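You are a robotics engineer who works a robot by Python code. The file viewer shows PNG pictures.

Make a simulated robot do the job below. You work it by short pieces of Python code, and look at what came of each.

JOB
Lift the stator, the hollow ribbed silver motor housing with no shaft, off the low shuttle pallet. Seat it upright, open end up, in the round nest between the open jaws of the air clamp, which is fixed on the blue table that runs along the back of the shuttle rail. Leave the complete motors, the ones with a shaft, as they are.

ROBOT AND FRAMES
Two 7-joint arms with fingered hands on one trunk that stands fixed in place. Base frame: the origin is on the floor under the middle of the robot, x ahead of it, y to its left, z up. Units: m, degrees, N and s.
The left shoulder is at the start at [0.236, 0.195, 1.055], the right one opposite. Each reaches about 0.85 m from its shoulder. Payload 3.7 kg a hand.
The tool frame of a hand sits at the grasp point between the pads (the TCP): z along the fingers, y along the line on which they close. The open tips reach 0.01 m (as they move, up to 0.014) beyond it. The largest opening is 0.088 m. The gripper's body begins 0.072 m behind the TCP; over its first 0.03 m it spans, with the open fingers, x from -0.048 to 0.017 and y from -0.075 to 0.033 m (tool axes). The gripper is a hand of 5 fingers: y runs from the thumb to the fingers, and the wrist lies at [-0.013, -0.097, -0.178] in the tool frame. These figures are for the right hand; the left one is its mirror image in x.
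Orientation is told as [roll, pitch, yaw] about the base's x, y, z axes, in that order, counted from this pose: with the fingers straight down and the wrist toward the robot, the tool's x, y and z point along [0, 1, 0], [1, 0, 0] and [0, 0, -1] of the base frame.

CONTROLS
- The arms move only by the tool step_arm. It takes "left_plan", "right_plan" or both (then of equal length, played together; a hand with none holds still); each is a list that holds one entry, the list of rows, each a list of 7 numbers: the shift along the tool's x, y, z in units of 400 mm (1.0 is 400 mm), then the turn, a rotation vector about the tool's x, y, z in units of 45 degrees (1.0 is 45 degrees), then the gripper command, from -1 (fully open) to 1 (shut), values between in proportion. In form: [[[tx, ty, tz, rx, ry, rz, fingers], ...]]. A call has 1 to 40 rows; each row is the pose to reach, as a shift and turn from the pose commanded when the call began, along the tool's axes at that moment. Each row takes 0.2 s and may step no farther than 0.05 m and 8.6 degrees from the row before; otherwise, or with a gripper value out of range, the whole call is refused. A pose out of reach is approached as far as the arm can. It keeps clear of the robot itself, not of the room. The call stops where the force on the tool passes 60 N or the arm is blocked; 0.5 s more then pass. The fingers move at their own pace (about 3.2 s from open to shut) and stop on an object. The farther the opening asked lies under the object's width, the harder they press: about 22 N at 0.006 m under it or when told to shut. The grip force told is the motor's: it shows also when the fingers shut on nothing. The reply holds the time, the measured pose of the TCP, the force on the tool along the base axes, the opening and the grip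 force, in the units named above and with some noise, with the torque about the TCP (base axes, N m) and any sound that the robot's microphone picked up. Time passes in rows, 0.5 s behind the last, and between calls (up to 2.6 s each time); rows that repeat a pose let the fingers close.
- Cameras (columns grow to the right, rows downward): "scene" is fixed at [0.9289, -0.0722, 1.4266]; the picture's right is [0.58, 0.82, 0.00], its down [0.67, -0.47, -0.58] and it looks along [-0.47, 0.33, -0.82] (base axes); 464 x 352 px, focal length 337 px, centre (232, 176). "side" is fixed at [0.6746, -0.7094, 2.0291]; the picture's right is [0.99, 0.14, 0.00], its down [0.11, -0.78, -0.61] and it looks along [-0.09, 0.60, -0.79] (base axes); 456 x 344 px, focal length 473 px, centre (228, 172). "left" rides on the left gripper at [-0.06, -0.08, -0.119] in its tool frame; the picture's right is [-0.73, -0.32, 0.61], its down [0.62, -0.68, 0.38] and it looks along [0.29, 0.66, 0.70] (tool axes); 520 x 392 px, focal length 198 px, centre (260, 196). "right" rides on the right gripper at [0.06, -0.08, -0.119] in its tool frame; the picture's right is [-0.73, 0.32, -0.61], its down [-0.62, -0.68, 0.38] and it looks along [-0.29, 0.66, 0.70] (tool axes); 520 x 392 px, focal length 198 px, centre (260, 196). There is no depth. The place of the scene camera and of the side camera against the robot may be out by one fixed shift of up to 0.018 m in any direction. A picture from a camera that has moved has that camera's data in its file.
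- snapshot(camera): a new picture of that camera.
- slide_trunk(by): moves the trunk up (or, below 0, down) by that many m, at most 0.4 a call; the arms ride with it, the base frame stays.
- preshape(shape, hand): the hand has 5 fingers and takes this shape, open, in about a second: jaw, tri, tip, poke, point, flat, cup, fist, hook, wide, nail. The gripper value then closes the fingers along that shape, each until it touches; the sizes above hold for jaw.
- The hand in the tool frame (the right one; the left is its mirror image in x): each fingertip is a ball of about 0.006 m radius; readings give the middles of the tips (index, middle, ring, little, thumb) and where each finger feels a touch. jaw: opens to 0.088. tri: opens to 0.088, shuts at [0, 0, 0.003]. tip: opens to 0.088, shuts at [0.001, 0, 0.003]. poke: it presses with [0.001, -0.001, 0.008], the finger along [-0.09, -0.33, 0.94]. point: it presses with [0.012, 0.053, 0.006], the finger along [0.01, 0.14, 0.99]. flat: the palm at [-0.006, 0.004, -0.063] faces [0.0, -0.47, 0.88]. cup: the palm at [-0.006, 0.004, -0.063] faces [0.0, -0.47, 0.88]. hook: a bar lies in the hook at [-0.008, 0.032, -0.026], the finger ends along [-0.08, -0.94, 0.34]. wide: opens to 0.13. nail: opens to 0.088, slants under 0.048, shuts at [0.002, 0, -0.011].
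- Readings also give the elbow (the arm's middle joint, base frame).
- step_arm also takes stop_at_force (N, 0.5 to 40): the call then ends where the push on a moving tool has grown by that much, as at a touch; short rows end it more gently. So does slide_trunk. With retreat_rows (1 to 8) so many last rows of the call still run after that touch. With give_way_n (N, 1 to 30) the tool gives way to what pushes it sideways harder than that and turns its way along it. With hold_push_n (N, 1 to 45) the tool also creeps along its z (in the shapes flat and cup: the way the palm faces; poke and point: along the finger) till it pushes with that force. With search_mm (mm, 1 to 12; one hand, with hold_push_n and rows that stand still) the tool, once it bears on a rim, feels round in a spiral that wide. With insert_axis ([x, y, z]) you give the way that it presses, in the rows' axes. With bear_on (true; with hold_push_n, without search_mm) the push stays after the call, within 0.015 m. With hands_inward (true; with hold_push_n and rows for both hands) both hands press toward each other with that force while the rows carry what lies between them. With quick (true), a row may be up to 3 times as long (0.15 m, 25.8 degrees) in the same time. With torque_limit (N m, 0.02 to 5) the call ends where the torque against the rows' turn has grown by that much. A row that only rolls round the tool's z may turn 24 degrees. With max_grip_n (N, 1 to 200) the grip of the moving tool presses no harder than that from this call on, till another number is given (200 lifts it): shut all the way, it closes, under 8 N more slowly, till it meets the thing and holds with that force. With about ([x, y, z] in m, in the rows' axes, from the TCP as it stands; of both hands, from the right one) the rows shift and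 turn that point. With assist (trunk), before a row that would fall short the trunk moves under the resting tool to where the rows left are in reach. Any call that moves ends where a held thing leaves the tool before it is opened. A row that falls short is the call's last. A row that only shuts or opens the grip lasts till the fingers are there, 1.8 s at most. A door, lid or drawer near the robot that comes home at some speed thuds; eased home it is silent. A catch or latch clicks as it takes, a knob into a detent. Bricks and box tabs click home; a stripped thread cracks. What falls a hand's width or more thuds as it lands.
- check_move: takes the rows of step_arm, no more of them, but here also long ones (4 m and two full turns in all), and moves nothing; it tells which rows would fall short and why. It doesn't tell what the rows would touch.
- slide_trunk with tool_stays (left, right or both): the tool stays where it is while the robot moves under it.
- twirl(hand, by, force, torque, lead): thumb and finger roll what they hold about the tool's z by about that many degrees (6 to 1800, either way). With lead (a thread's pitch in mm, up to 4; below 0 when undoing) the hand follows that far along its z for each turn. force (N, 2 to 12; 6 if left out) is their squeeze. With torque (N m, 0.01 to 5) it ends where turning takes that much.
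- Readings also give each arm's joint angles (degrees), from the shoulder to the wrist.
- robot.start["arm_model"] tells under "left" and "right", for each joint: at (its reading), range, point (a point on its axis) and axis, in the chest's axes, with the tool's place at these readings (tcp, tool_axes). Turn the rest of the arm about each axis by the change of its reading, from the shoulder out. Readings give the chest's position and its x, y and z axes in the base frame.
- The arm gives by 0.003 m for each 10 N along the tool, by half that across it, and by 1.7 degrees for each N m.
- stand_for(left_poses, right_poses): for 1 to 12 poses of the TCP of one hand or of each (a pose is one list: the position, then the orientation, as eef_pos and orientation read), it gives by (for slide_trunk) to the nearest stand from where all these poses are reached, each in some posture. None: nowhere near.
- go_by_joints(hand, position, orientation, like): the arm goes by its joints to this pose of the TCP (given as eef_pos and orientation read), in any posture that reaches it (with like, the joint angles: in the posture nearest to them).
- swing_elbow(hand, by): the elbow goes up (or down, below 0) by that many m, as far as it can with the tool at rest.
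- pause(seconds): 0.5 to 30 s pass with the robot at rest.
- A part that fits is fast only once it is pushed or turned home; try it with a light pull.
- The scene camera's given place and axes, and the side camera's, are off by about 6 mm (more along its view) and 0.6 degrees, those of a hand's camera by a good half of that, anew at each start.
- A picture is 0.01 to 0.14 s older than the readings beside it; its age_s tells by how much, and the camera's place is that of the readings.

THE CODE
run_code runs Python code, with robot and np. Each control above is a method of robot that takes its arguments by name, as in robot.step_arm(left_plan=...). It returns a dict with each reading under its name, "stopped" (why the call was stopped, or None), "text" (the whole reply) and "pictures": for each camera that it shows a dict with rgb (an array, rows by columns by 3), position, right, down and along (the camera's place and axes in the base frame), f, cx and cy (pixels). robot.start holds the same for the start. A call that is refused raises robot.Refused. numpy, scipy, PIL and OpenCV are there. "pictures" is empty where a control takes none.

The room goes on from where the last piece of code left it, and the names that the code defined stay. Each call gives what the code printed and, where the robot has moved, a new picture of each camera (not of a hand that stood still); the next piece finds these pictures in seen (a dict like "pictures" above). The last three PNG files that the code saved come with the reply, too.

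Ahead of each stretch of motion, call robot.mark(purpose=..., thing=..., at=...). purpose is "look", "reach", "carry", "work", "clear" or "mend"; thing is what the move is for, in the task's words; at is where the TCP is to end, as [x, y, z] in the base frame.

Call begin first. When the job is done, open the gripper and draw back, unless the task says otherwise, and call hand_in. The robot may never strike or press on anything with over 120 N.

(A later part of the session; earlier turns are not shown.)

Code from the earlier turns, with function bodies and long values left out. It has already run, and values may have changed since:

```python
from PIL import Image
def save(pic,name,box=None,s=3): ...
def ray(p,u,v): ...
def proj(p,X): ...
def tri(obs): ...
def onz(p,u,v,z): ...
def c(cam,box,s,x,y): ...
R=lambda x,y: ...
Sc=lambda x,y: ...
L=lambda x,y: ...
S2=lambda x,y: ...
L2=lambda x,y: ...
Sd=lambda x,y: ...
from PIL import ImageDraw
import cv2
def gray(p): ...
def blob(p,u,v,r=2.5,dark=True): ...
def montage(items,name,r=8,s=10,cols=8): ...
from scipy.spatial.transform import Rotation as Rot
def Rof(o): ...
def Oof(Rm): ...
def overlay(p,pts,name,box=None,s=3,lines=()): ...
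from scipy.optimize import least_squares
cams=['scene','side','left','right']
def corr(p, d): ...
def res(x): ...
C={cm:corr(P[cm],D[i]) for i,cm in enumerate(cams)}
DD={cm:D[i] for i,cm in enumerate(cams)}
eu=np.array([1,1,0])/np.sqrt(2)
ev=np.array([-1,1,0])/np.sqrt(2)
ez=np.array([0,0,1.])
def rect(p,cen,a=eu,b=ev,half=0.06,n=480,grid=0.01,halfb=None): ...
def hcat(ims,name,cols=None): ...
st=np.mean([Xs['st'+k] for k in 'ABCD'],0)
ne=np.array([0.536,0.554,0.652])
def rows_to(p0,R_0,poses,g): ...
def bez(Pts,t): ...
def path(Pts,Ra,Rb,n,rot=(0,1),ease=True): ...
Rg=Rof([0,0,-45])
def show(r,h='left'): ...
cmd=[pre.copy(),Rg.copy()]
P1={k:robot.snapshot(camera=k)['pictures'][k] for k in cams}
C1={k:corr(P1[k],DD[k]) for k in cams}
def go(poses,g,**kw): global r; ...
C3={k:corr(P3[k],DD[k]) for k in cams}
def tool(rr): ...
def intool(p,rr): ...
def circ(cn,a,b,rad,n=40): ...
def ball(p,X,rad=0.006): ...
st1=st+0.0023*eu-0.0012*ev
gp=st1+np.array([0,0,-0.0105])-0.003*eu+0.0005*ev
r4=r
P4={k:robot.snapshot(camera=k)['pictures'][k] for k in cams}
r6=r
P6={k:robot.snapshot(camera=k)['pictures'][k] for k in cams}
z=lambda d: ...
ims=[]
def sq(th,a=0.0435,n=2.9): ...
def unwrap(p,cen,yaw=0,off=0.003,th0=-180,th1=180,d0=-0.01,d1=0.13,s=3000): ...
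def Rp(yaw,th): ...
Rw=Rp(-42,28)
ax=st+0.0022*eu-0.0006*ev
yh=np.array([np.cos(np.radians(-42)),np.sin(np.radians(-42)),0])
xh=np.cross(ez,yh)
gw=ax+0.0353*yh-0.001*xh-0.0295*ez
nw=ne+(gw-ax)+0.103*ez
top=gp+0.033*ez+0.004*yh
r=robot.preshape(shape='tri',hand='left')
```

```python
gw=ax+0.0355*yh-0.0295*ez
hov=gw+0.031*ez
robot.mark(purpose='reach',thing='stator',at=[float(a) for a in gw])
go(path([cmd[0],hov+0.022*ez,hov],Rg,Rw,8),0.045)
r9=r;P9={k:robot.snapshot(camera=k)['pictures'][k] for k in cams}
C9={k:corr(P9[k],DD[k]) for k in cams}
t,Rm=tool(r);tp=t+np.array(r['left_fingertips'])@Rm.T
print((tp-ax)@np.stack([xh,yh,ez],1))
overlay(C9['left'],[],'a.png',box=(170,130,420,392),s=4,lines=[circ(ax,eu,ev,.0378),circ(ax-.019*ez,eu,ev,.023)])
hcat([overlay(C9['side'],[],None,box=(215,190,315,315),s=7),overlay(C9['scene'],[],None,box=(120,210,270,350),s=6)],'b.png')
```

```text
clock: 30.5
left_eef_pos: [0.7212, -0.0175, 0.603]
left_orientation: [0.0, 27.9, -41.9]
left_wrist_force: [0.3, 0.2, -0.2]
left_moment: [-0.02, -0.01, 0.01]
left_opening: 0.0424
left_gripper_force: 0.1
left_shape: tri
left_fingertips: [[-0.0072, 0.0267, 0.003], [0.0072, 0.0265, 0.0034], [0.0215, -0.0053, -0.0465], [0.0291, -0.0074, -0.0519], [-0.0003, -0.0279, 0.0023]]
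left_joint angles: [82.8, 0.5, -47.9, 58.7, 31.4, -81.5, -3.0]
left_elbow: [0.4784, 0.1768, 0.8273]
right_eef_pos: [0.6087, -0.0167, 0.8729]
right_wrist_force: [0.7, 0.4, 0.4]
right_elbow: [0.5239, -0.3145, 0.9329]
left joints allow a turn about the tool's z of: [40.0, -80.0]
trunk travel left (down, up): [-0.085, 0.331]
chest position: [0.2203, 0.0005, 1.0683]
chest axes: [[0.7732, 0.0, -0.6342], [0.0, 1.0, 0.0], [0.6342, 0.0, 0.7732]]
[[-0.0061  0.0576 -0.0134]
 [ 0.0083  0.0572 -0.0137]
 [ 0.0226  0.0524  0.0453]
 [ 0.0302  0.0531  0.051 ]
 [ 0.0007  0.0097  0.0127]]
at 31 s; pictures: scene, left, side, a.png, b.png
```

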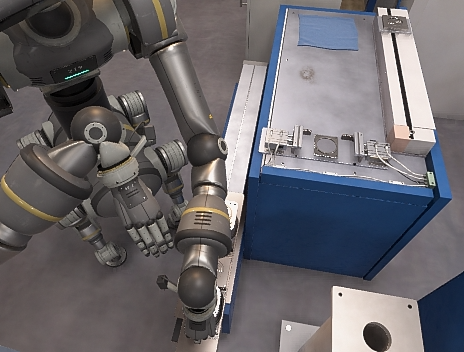

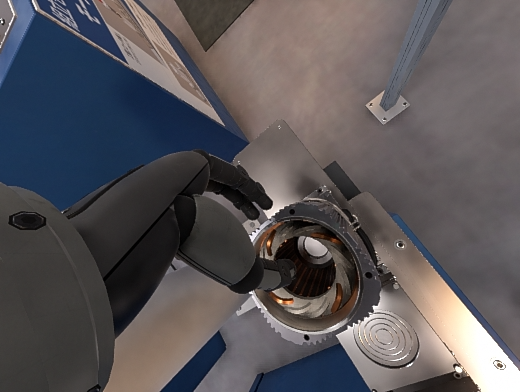

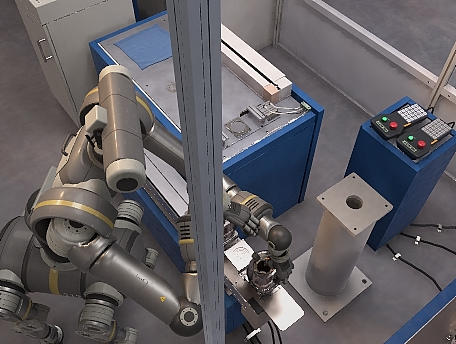

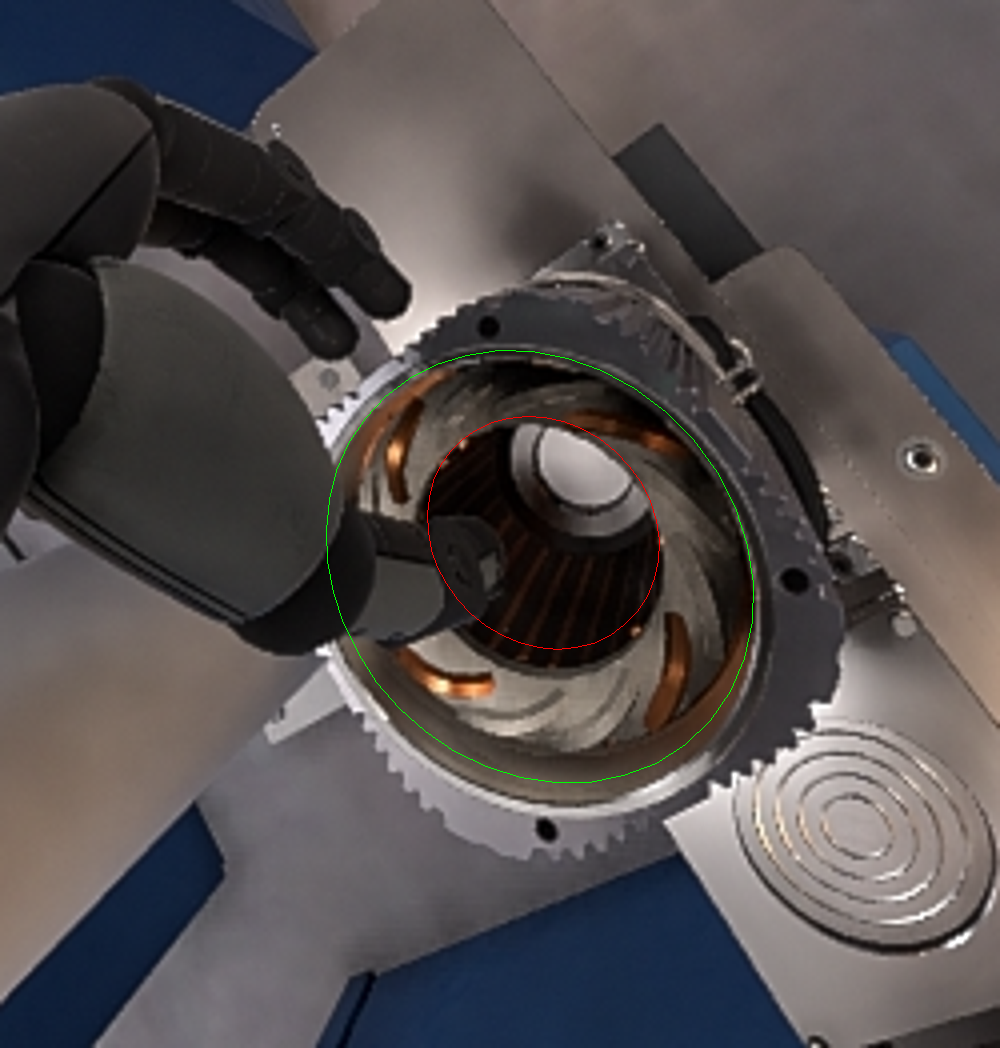

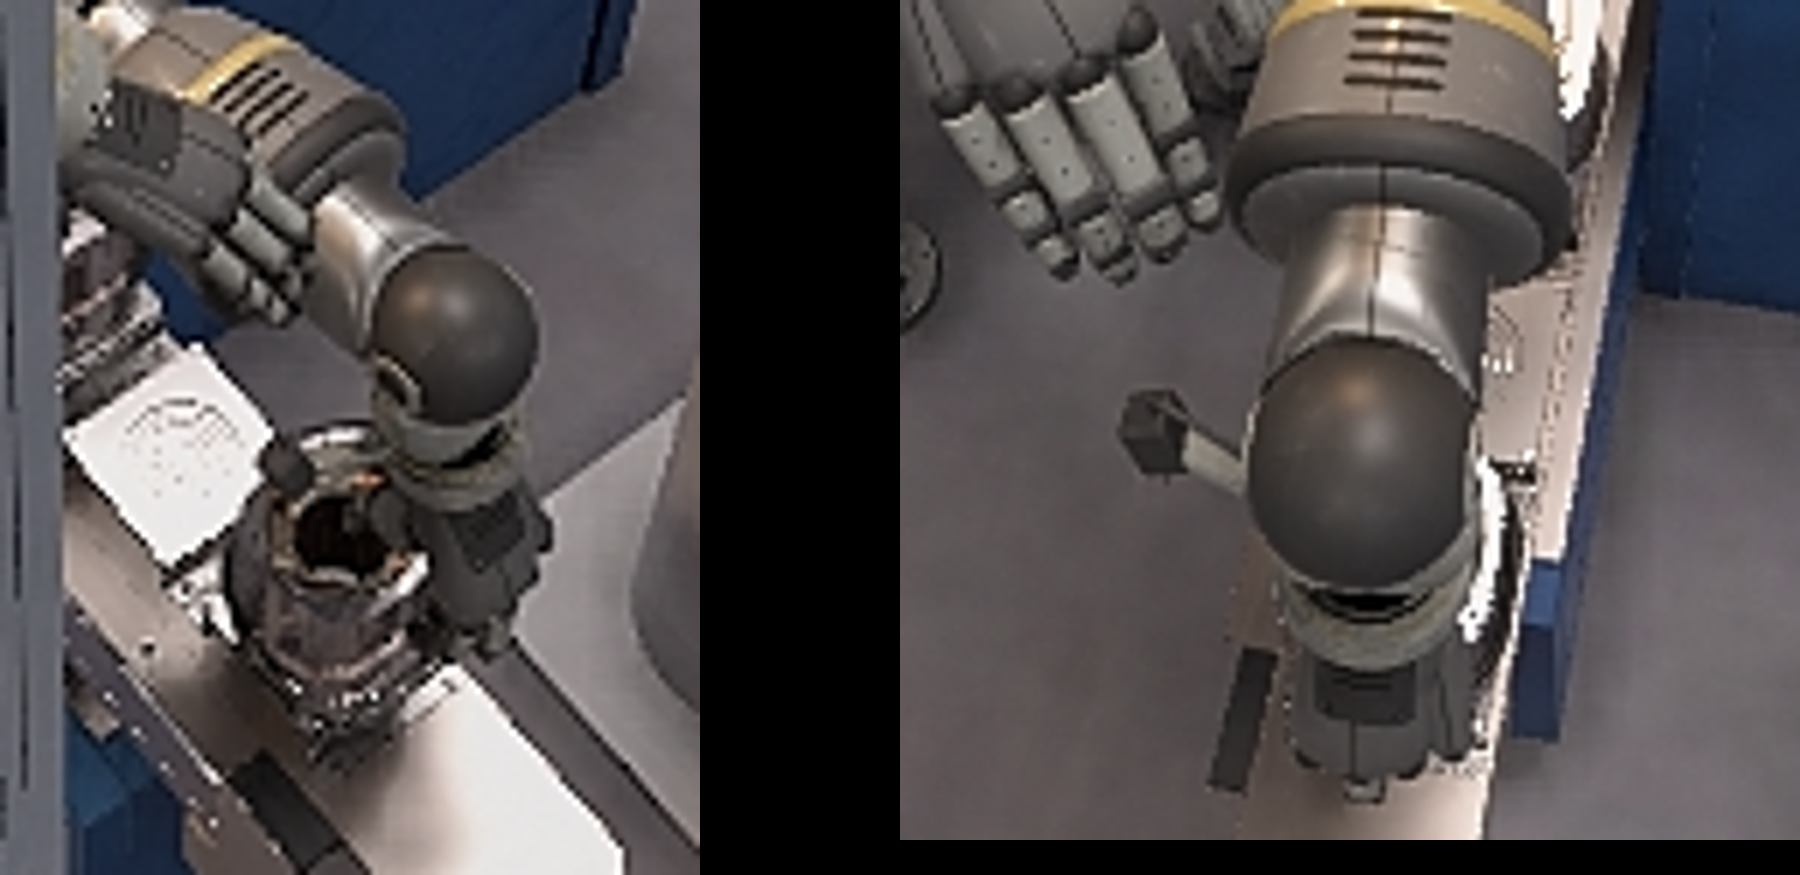

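```python
h9={k:blob(C9['left'],170+x/4,130+y/4,r=4) for k,(x,y) in {'A':(546,829),'C':(489,327),'D':(794,580)}.items()}
q={k:onz(C9['left'],*uv,ax[2]) for k,uv in h9.items()}
c9=(q['A']+q['C'])/2;print(c9-ax,np.linalg.norm(q['A']-q['C']),np.degrees(np.arctan2(*(q['A']-q['D'])[[1,0]]))-58)
ax=ax+0.7*(c9-ax)
gw=ax+0.0355*yh-0.0305*ez
robot.mark(purpose='reach',thing='stator',at=[float(a) for a in gw])
go(path([cmd[0],gw+0.012*ez,gw],Rw,Rw,4,ease=False),0.045,stop_at_force=4)
if r['stopped']:
    cmd[0],cmd[1]=tool(r)
else:
    go([(gw,Rw)]*3,1)
r10=r;P10={k:robot.snapshot(camera=k)['pictures'][k] for k in cams}
def rel(r):
    t,Rm=tool(r);B=np.stack([xh,yh,ez],1)
    print('tips',((t+np.array(r['left_fingertips'])@Rm.T-ax)@B).round(4).tolist())
    for i,a in enumerate(r.get('left_touch') or []):
        if a is not None and not isinstance(a,str): print('touch',i,(t+Rm@np.array(a,float)-ax)@B)
try: rel(r)
except Exception as e: print(e,r.get('left_touch'))
overlay(P10['left'],[],'a.png',box=(170,130,420,392),s=4)
```

```text
[-0.0002  0.002   0.    ] 0.08823598690150589 3.5678087008268875
clock: 32.3
left_eef_pos: [0.7216, -0.0181, 0.5708]
left_orientation: [-0.1, 27.8, -42.0]
left_wrist_force: [0.4, -0.4, -0.3]
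left_moment: [0.02, -0.02, 0.02]
left_opening: 0.0424
left_gripper_force: 0.0
left_shape: tri
left_fingertips: [[-0.0072, 0.0267, 0.003], [0.0072, 0.0265, 0.0034], [0.0215, -0.0053, -0.0465], [0.0291, -0.0074, -0.0519], [-0.0003, -0.0279, 0.0023]]
left_touch: [-, -, [0.0196, -0.0073, -0.0295], -, -]
left_joint angles: [82.3, -1.4, -48.2, 51.7, 30.7, -75.8, -5.1]
left_elbow: [0.4783, 0.1646, 0.824]
right_eef_pos: [0.6087, -0.0166, 0.8729]
right_wrist_force: [0.6, -0.2, 0.8]
right_elbow: [0.5239, -0.3145, 0.9329]
left joints allow a turn about the tool's z of: [30.0, -70.0]
trunk travel left (down, up): [-0.085, 0.331]
chest position: [0.2202, 0.0005, 1.0684]
chest axes: [[0.7732, 0.0, -0.6341], [0.0, 1.0, 0.0], [0.6341, 0.0, 0.7732]]
clock: 34.3
left_eef_pos: [0.7235, -0.019, 0.5727]
left_orientation: [0.0, 27.1, -41.9]
left_wrist_force: [1.6, 0.8, 4.0]
left_mean force: [1.08, -0.28, 1.1]
left_moment: [-0.24, -0.33, 0.04]
left_opening: 0.0223
left_gripper_force: 21.6
left_shape: tri
left_fingertips: [[-0.0077, 0.0153, 0.0031], [0.0071, 0.0158, 0.0019], [0.0211, -0.006, -0.0526], [0.0303, -0.006, -0.0584], [0.0005, -0.0155, 0.0013]]
left_touch: [[-0.0075, 0.0131, 0.0032], [0.004, 0.0144, 0.0073], -, -, [-0.0001, -0.0145, -0.0035]]
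left_joint angles: [82.1, -1.2, -48.1, 52.3, 30.6, -75.4, -5.0]
left_elbow: [0.4747, 0.1635, 0.826]
right_eef_pos: [0.6084, -0.0165, 0.8728]
right_wrist_force: [-0.2, 1.2, 0.1]
right_elbow: [0.5239, -0.3145, 0.9329]
left joints allow a turn about the tool's z of: [30.0, -70.0]
trunk travel left (down, up): [-0.085, 0.331]
chest position: [0.2195, 0.0006, 1.069]
chest axes: [[0.7736, 0.0, -0.6337], [0.0, 1.0, -0.0001], [0.6337, 0.0001, 0.7736]]
tips [[-0.0071, 0.0514, -0.0383], [0.0077, 0.0523, -0.0375], [0.0217, 0.0577, 0.021], [0.0309, 0.0604, 0.0261], [0.0011, 0.0248, -0.0227]]
touch 0 [-0.0069  0.0494 -0.0374]
touch 1 [ 0.0046  0.0486 -0.0417]
touch 4 [ 0.0005  0.0278 -0.0189]
at 34 s; pictures: scene, left, side, a.png
```

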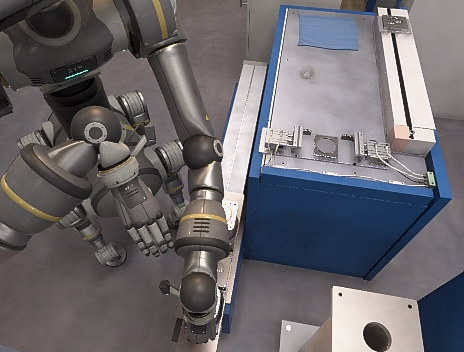

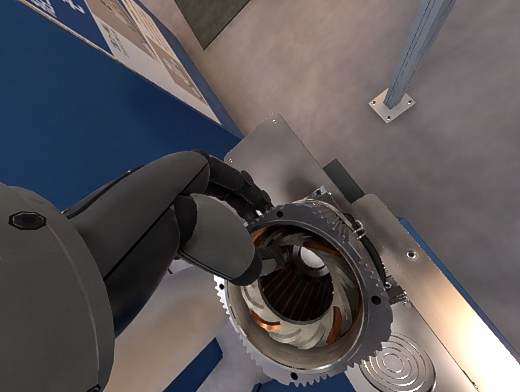

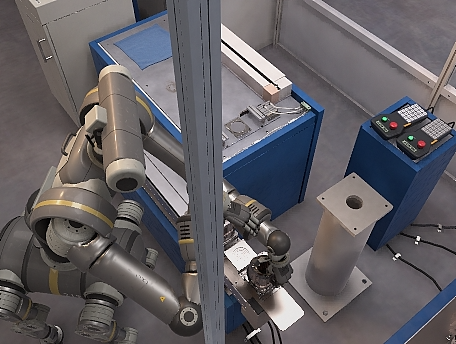

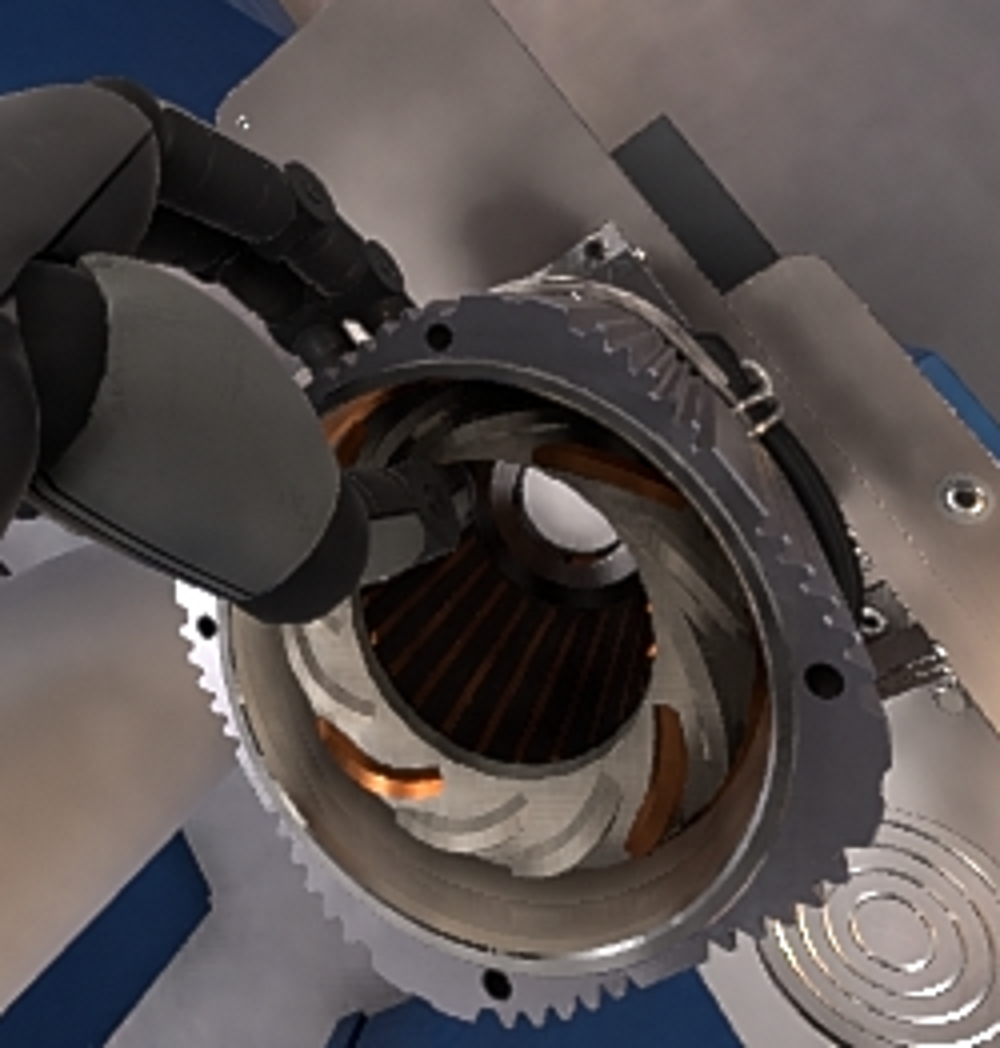

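```python
up=gw+0.012*ez
robot.mark(purpose='carry',thing='stator',at=[float(a) for a in up])
go(path([cmd[0],up],Rw,Rw,5,ease=False),1)
r11=r;P11={k:robot.snapshot(camera=k)['pictures'][k] for k in cams}
rel(r)
hcat([overlay(p['left'],[],None,box=(170,130,420,392),s=3) for p in(P10,P11)],'a.png')
hcat([overlay(p['side'],[],None,box=(215,210,315,335),s=5) for p in(P9,P10,P11)],'b.png')
```

```text
clock: 35.8
left_eef_pos: [0.7215, -0.0157, 0.5789]
left_orientation: [0.2, 27.0, -42.0]
left_wrist_force: [0.5, 0.3, -16.1]
left_moment: [-0.37, -0.4, 0.04]
left_opening: 0.0216
left_gripper_force: 22.3
left_shape: tri
left_fingertips: [[-0.0079, 0.0172, 0.0028], [0.007, 0.0185, 0.0034], [0.0209, -0.004, -0.0545], [0.0311, -0.0048, -0.0585], [0.0003, -0.0134, 0.0005]]
left_touch: [[-0.0076, 0.0139, 0.0049], [0.0052, 0.0157, 0.0077], -, -, [0.0, -0.0142, -0.0071]]
left_joint angles: [81.5, 0.0, -47.9, 55.6, 30.6, -77.3, -4.2]
left_elbow: [0.4724, 0.172, 0.824]
right_eef_pos: [0.6097, -0.0164, 0.8737]
right_wrist_force: [0.8, 0.0, 0.3]
right_elbow: [0.5192, -0.3138, 0.9335]
left joints allow a turn about the tool's z of: [30.0, -80.0]
trunk travel left (down, up): [-0.085, 0.331]
chest position: [0.2221, 0.0002, 1.0685]
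chest axes: [[0.7721, 0.0, -0.6354], [0.0, 1.0, 0.0], [0.6354, 0.0, 0.7721]]
tips [[-0.0062, 0.0495, -0.0327], [0.0087, 0.0504, -0.0338], [0.0224, 0.0567, 0.028], [0.0326, 0.0578, 0.032], [0.002, 0.0233, -0.0168]]
touch 0 [-0.0059  0.0456 -0.0331]
touch 1 [ 0.0069  0.046  -0.0364]
touch 4 [ 0.0017  0.026  -0.0096]
at 36 s; pictures: scene, left, side, a.png, b.png
```

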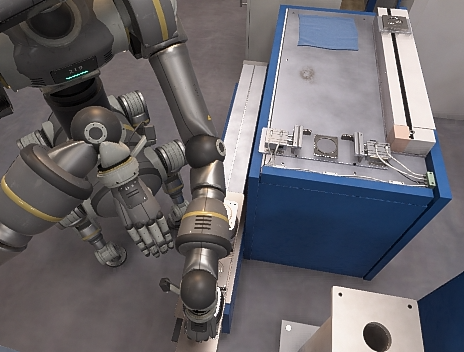

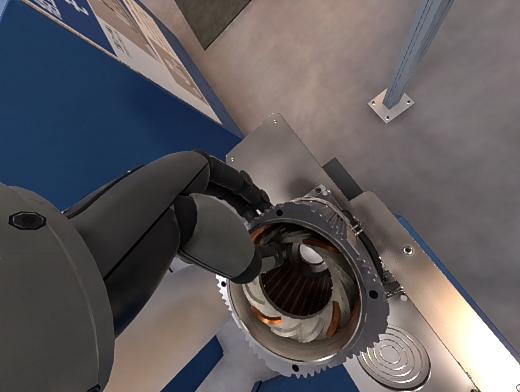

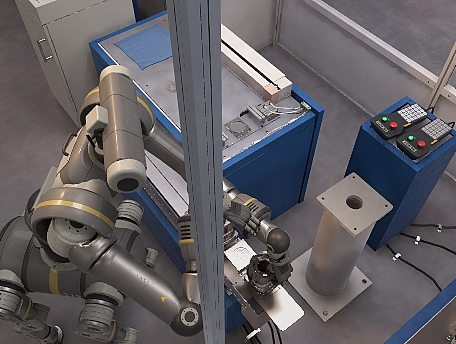

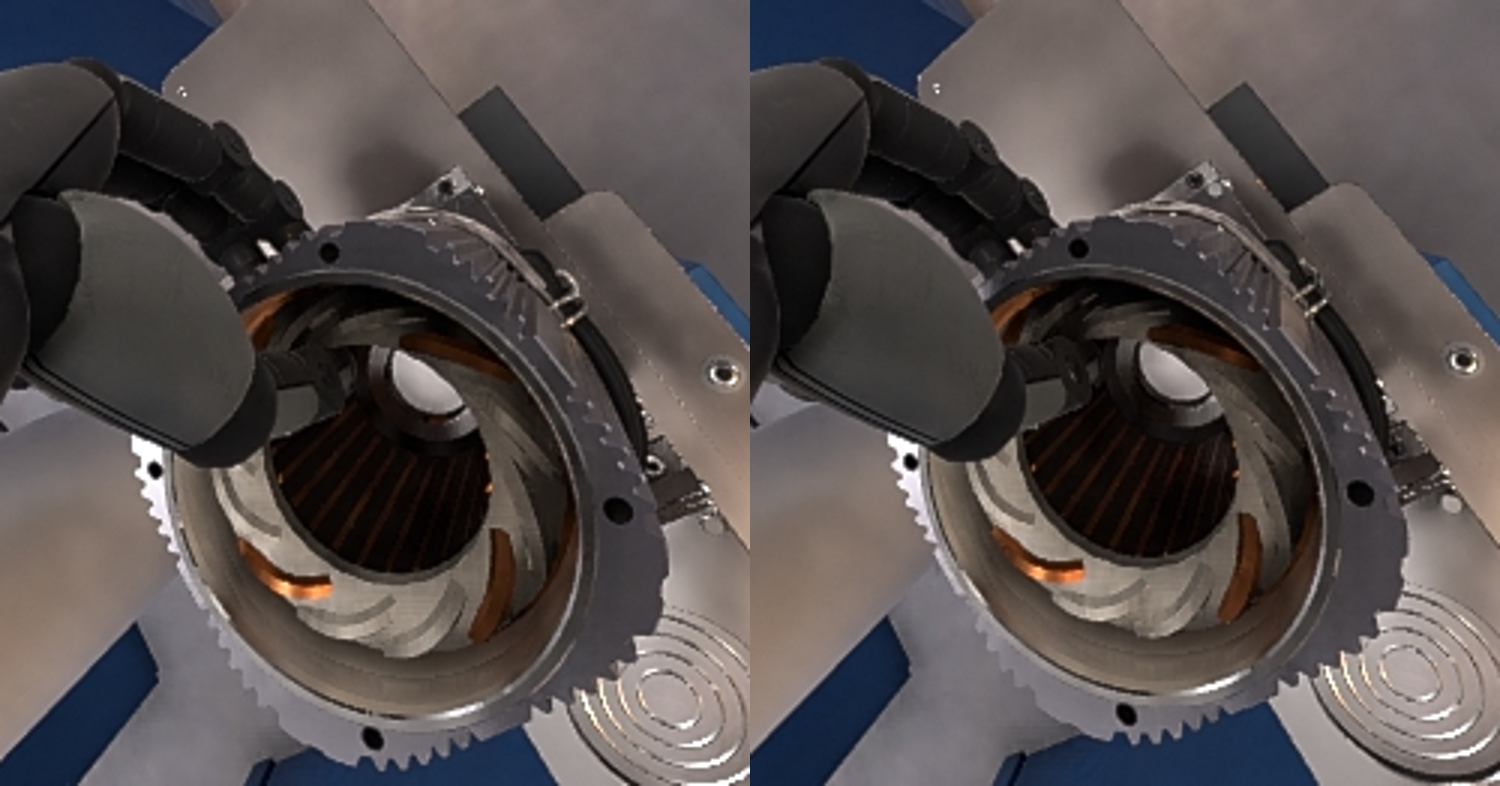

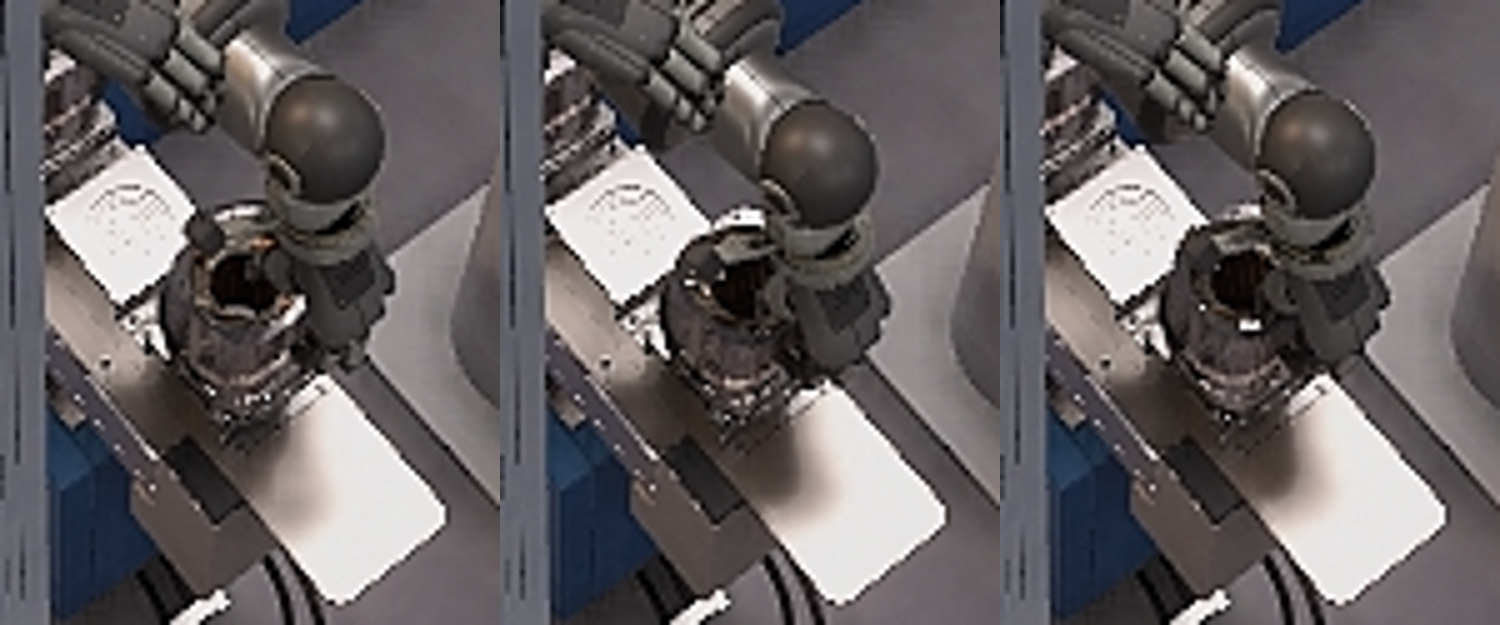

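```python
RH=0.0437
hm={k:np.array([RH*np.cos(np.radians(a)),RH*np.sin(np.radians(a)),0]) for k,a in zip('ABCD',(58,-32,-122,148))}
Bw=np.stack([eu,ev,ez],1)
def hole(p,u,v,r):
    g=gray(p);yy,xx=np.mgrid[:g.shape[0],:g.shape[1]]
    for _ in range(6):
        d=np.hypot(xx+.5-u,yy+.5-v);bg=np.median(g[(d>r)&(d<r+1.2)]);lo=g[d<r].min()
        w=np.where(d<=r,np.clip((0.85*bg+0.15*lo-g)/(0.6*(bg-lo)),0,1),0)
        u=((xx+.5)*w).sum()/w.sum();v=((yy+.5)*w).sum()/w.sum()
    return u,v
def pnp(p,h,x0):
    def f(x):
        Rs=Bw@Rot.from_rotvec(x[3:]).as_matrix()
        return np.concatenate([proj(p,x[:3]+Rs@hm[k])-h[k] for k in h])
    s=least_squares(f,x0,x_scale=[.01]*3+[.1]*3);return s.x,s.fun
hr={'A':4.8,'B':3.5,'C':4.3,'D':6}
h10={k:hole(P10['left'],170+x/3,130+y/3,hr[k]) for k,(x,y) in {'A':(373,738),'B':(155,470),'C':(330,252),'D':(618,511)}.items()}
h11={k:hole(P11['left'],170+(x-750)/3,130+y/3,hr[k]) for k,(x,y) in {'A':(1126,714),'B':(911,462),'C':(1079,247),'D':(1360,494)}.items()}
for nm_,Px,h,rr in(('10',P10,h10,r10),('11',P11,h11,r11)):
    x,fr=pnp(corr(Px['left'],DD['left']),h,np.r_[ax,0,0,0.06])
    print(nm_,(x[:3]-ax)@Bw,np.degrees(x[3:]),fr.round(2))
montage([(k,Px['left'],*h[k]) for Px,h in((P10,h10),(P11,h11)) for k in h],'a.png',r=8,s=10)
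def gam(p,g=0.55):
    q=dict(p);q['rgb']=(255*(np.asarray(p['rgb'])/255.)**g).astype(np.uint8);return q
hcat([overlay(gam(p['left']),[],None,box=(250,220,350,330),s=6) for p in(P9,P10,P11)],'b.png')
```

```text
10 [ 0.    -0.002  0.002] [ 1.6774 -0.064   2.8016] [ 0.04  0.01 -0.03 -0.05  0.    0.02 -0.01  0.  ]
11 [0.0008 0.0005 0.0058] [0.2203 0.326  3.1524] [ 0.07  0.02 -0.04 -0.06  0.01  0.02 -0.04  0.01]
at 36 s; pictures: a.png, b.png
```

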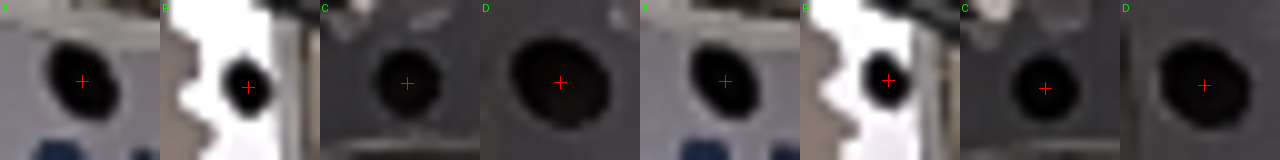

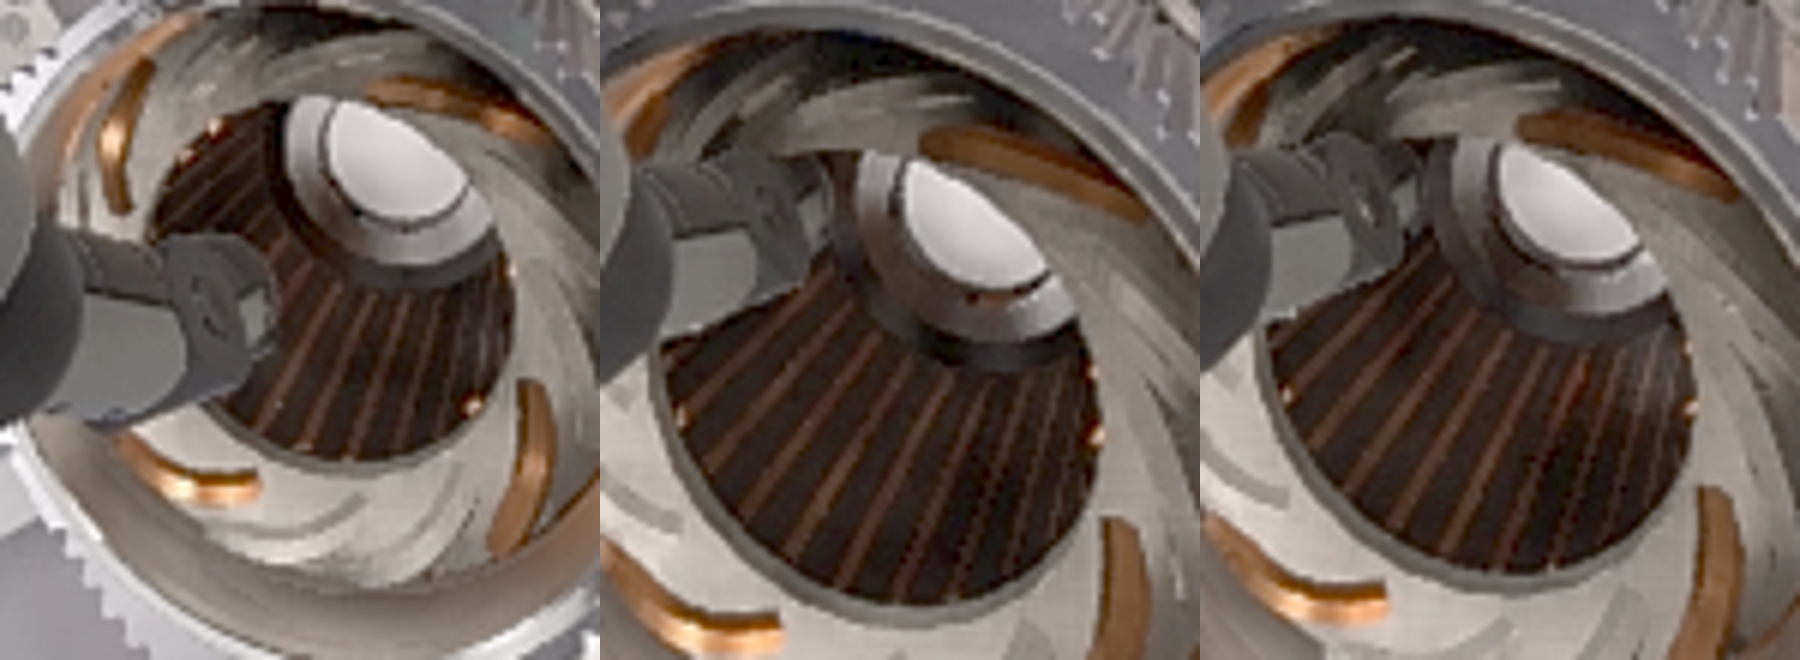

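```python
def inhand(Px,rr,h0,lab=''):
    h={k:hole(Px['left'],*h0[k],hr[k]) for k in h0}
    t,Rm=tool(rr)
    x,fr=pnp(corr(Px['left'],DD['left']),h,np.r_[t-0.035*yh+0.03*ez,0,0,0.03])
    Rs=Bw@Rot.from_rotvec(x[3:]).as_matrix()
    print(lab,'top',x[:3],'tilt(u,v,yaw)',np.degrees(x[3:]).round(2),'in tool',Rm.T@(x[:3]-t),Rm.T@Rs[:,2],'res',np.abs(fr).max().round(2))
    return h,x[:3],Rs
inhand(P11,r11,h11,'before')
up=gw+0.034*ez
robot.mark(purpose='carry',thing='stator',at=[float(a) for a in up])
go(path([cmd[0],up],Rw,Rw,6),1)
r12=r;P12={k:robot.snapshot(camera=k)['pictures'][k] for k in cams}
h12,top12,Rs12=inhand(P12,r12,h11,'after')
hcat([overlay(p['left'],[],None,box=(170,130,420,392),s=3) for p in(P11,P12)],'a.png')
hcat([overlay(P12['side'],[],None,box=(215,190,315,335),s=6),overlay(P12['right'],[],None,box=(0,80,320,340),s=3)],'b.png')
```

```text
before top [0.6943 0.0077 0.6071] tilt(u,v,yaw) [0.22 0.33 3.15] in tool [-0.0008 -0.0448 -0.0088] [ 0.0087 -0.4504 -0.8928] res 0.07
clock: 37.8
left_eef_pos: [0.7246, -0.0203, 0.6131]
left_orientation: [-0.2, 27.6, -42.1]
left_wrist_force: [1.0, -1.1, 0.6]
left_moment: [-0.02, -0.03, 0.02]
left_opening: 0.0053
left_gripper_force: 4.8
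left_shape: tri
left_fingertips: [[-0.0067, 0.0051, 0.0024], [0.0074, 0.0066, 0.0024], [0.0209, -0.0051, -0.0507], [0.0298, -0.007, -0.056], [-0.0005, 0.0004, -0.0007]]
left_joint angles: [83.2, 0.2, -47.0, 59.5, 31.2, -82.9, -3.1]
left_elbow: [0.4791, 0.1752, 0.8289]
right_eef_pos: [0.6091, -0.0168, 0.873]
right_wrist_force: [-0.6, 0.4, 0.9]
right_elbow: [0.5216, -0.3132, 0.9307]
left joints allow a turn about the tool's z of: [40.0, -80.0]
trunk travel left (down, up): [-0.085, 0.33]
chest position: [0.2206, -0.0007, 1.0682]
chest axes: [[0.7733, 0.0, -0.634], [0.0, 1.0, 0.0], [0.634, 0.0, 0.7733]]
stopped in row 6 (left hand): the held thing left the tool; the commanded pose is now the measured one
after top [0.7019 0.0029 0.6437] tilt(u,v,yaw) [-2.53  6.14  4.63] in tool [ 0.0019 -0.0429 -0.0121] [ 0.1043 -0.4982 -0.8608] res 7.94
at 38 s; pictures: scene, left, side, a.png, b.png
```

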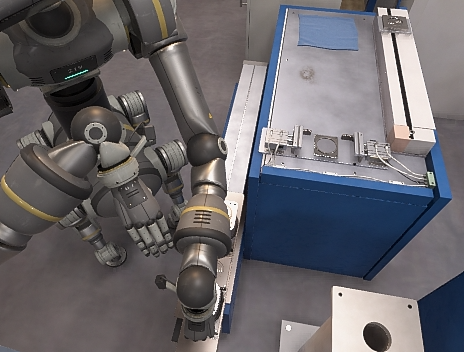

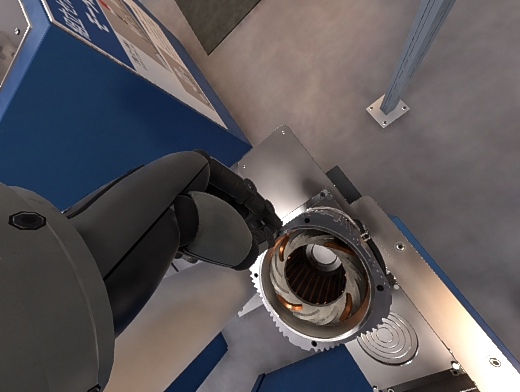

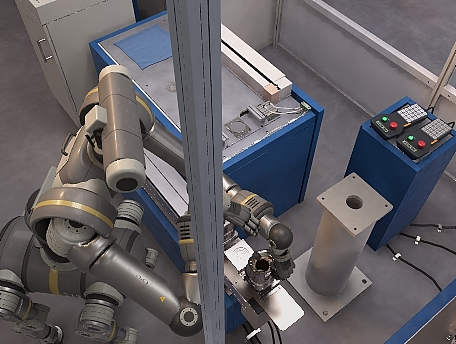

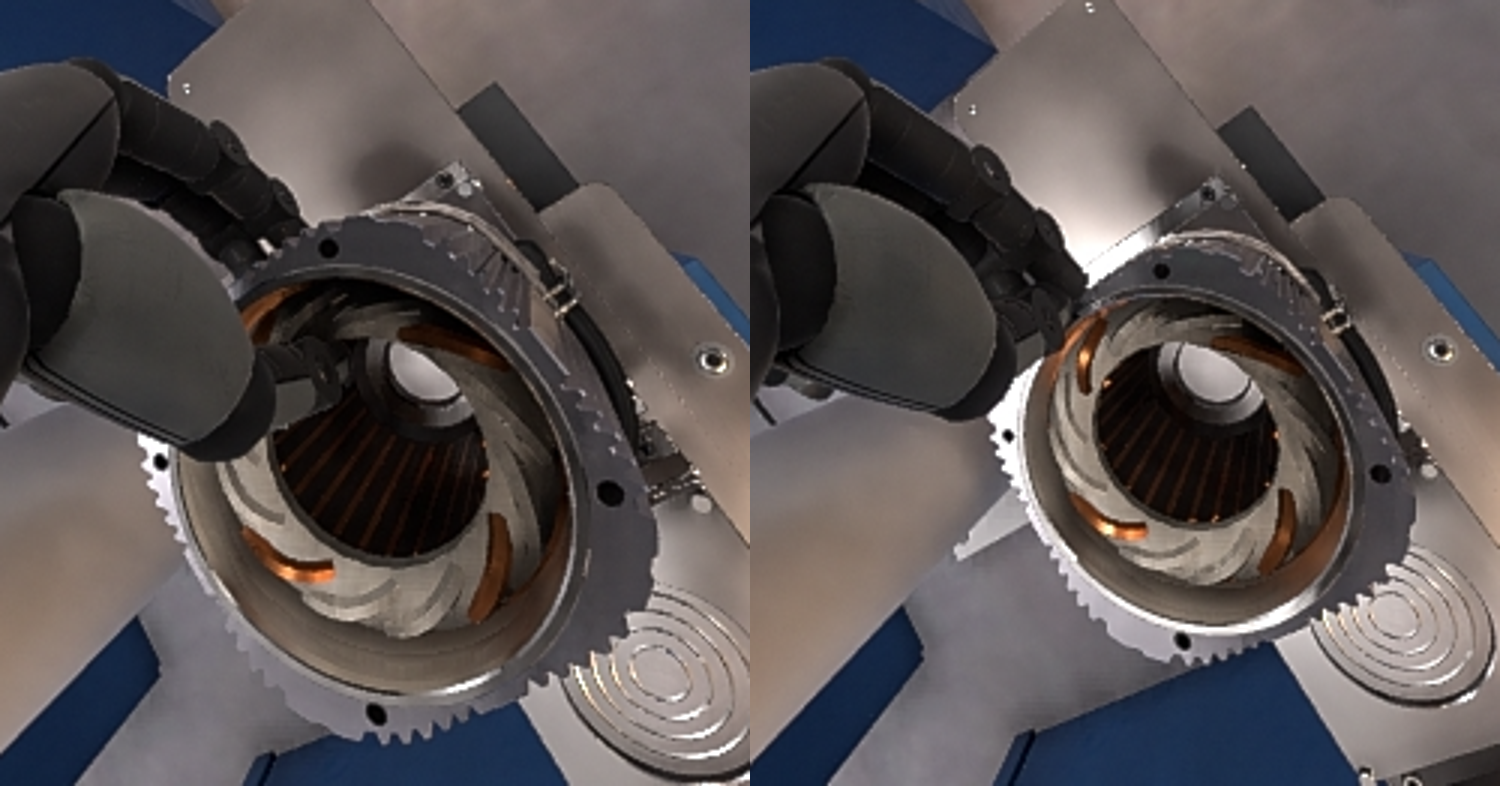

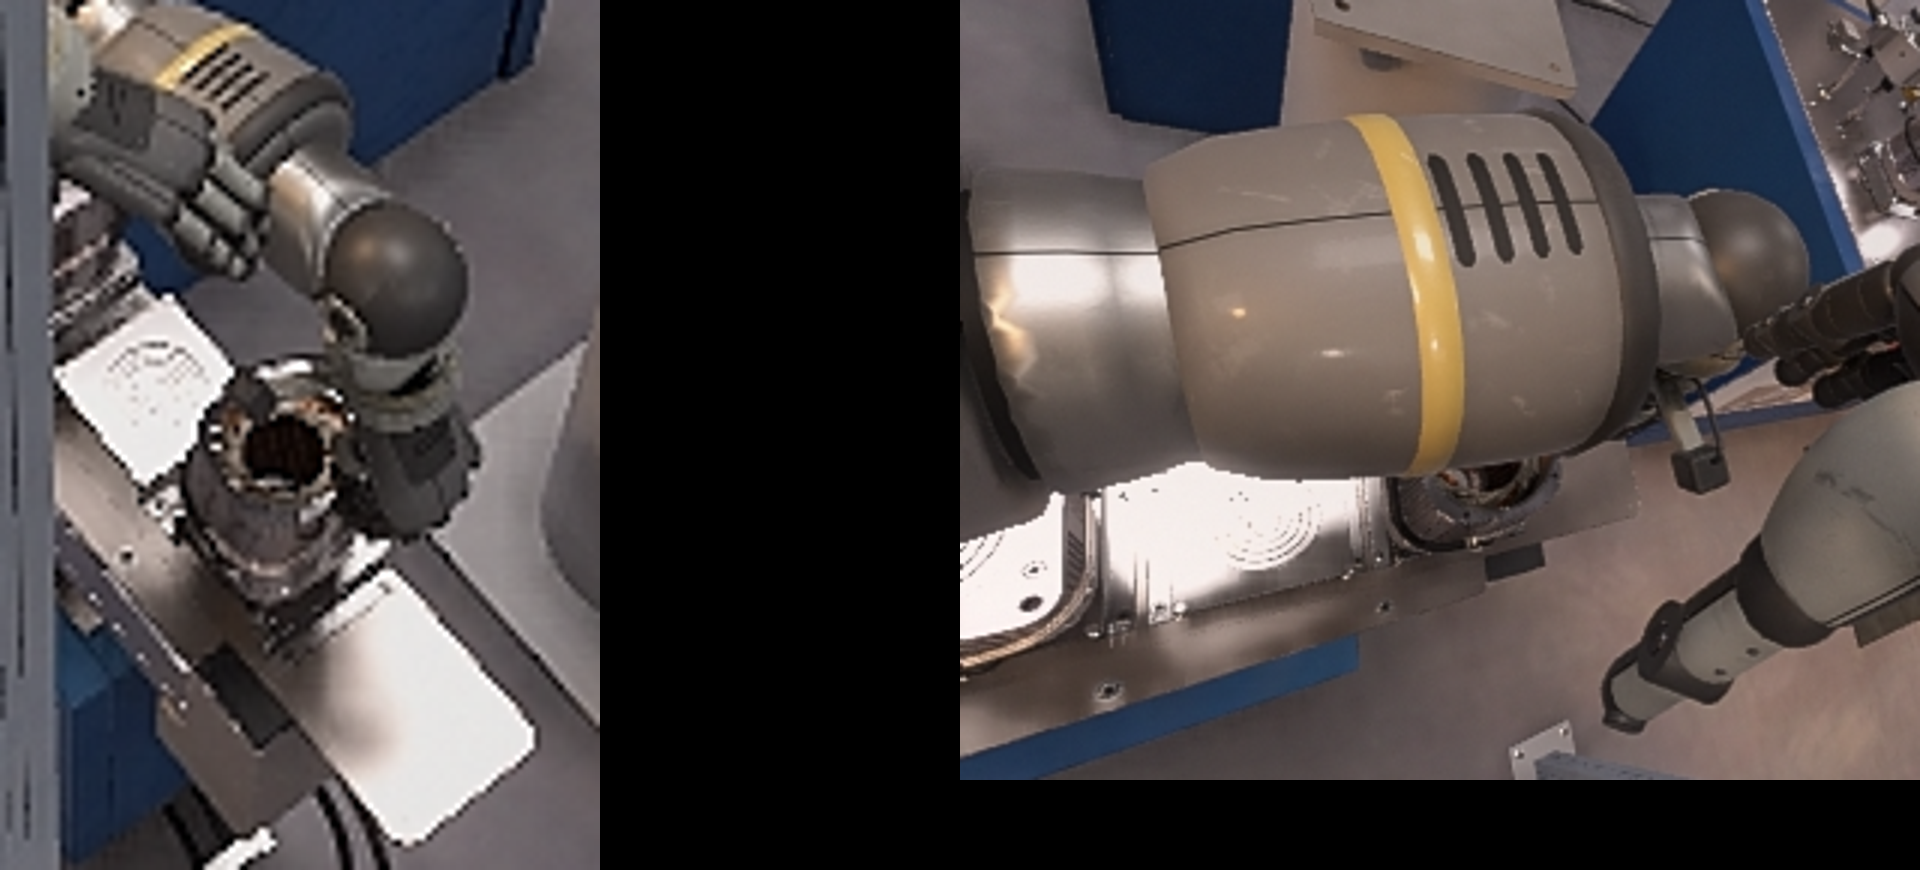

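```python
cmd[0],cmd[1]=tool(r)
h12={k:hole(P12['left'],170+(x-750)/3,130+y/3,hr[k]*0.8) for k,(x,y) in {'A':(1183,641),'B':(1008,435),'C':(1161,271),'D':(1381,473)}.items()}
x12,fr=pnp(corr(P12['left'],DD['left']),h12,np.r_[ax,0,0,0.06]);print('now',x12[:3],(x12[:3]-ax)@Bw,np.degrees(x12[3:]),fr.round(2))
# stator in the tool frame during the top grasps, against the touches
for lab,Px,rr,pts in(('4',P4,r4,{'A':(190,484),'C':(217,119),'D':(381,252)}),('6',P6,r6,{'A':(209,491),'C':(230,130),'D':(395,263)})):
    Cx=corr(Px['left'],DD['left']);h={k:(190+x/3,140+y/3) for k,(x,y) in pts.items()}
    f=lambda x:np.concatenate([proj(Cx,x[:3]+Bw@Rot.from_rotvec([0,0,x[3]]).as_matrix()@hm[k])-h[k] for k in h])
    s=least_squares(f,np.r_[ax,0.06]);t,Rm=tool(rr);print(lab,Rm.T@(s.x[:3]-t),np.degrees(s.x[3]),s.fun.round(2),rr['left_touch'])
for lab,Px,rr,h in(('10',P10,r10,h10),('11',P11,r11,h11)):
    x,_=pnp(corr(Px['left'],DD['left']),h,np.r_[ax,0,0,0.06]);Rs=Bw@Rot.from_rotvec(x[3:]).as_matrix();t,Rm=tool(rr)
    print(lab,[ (Rs.T@(t+Rm@np.array(a,float)-x[:3])).round(4).tolist() for a in rr['left_touch'] if a is not None and not isinstance(a,str)])
ims=[]
for Px,rr in((P9,r9),(P10,r10),(P11,r11),(P12,r12)):
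    T=intool(corr(gam(Px['left'],0.5),DD['left']),rr)
    ims.append(rect(T,[-0.007,0,-0.02],np.array([0,1.,0]),np.array([0,0,-1.]),half=0.05,halfb=0.04,n=750))
hcat(ims,'a.png',2)
hcat([overlay(gam(Px['left'],0.5),[],None,box=(200,145,305,305),s=5) for Px in(P9,P10,P11)],'b.png')
```

```text
now [0.689  0.0091 0.6071] [-0.0019  0.0052  0.0058] [ 1.5889 -0.0999  0.1827] [ 0.02  0.   -0.01 -0.01  0.   -0.   -0.01  0.01]
4 [ 0.0023 -0.002  -0.011 ] 3.359470163666321 [ 0.07  0.01 -0.01 -0.08 -0.06  0.05] [[-0.006, 0.0443, -0.0102], [0.0089, 0.0449, 0.0038], [0.0236, 0.0435, -0.0018], None, [-0.0003, -0.0431, -0.0107]]
6 [ 0.0024 -0.0046 -0.006 ] 3.7310759378572333 [ 0.14 -0.14 -0.32 -0.16  0.1   0.25] [[-0.0042, 0.0452, -0.0043], [0.0086, 0.0445, 0.0035], [0.0238, 0.0427, 0.0008], None, [-0.0001, -0.0435, -0.0034]]
10 [[-0.0067, -0.0485, -0.038], [0.0047, -0.0479, -0.0423], [0.0006, -0.0264, -0.0201]]
11 [[-0.0066, -0.0462, -0.0388], [0.0062, -0.0466, -0.042], [0.0008, -0.0265, -0.0153]]
at 38 s; pictures: a.png, b.png
```

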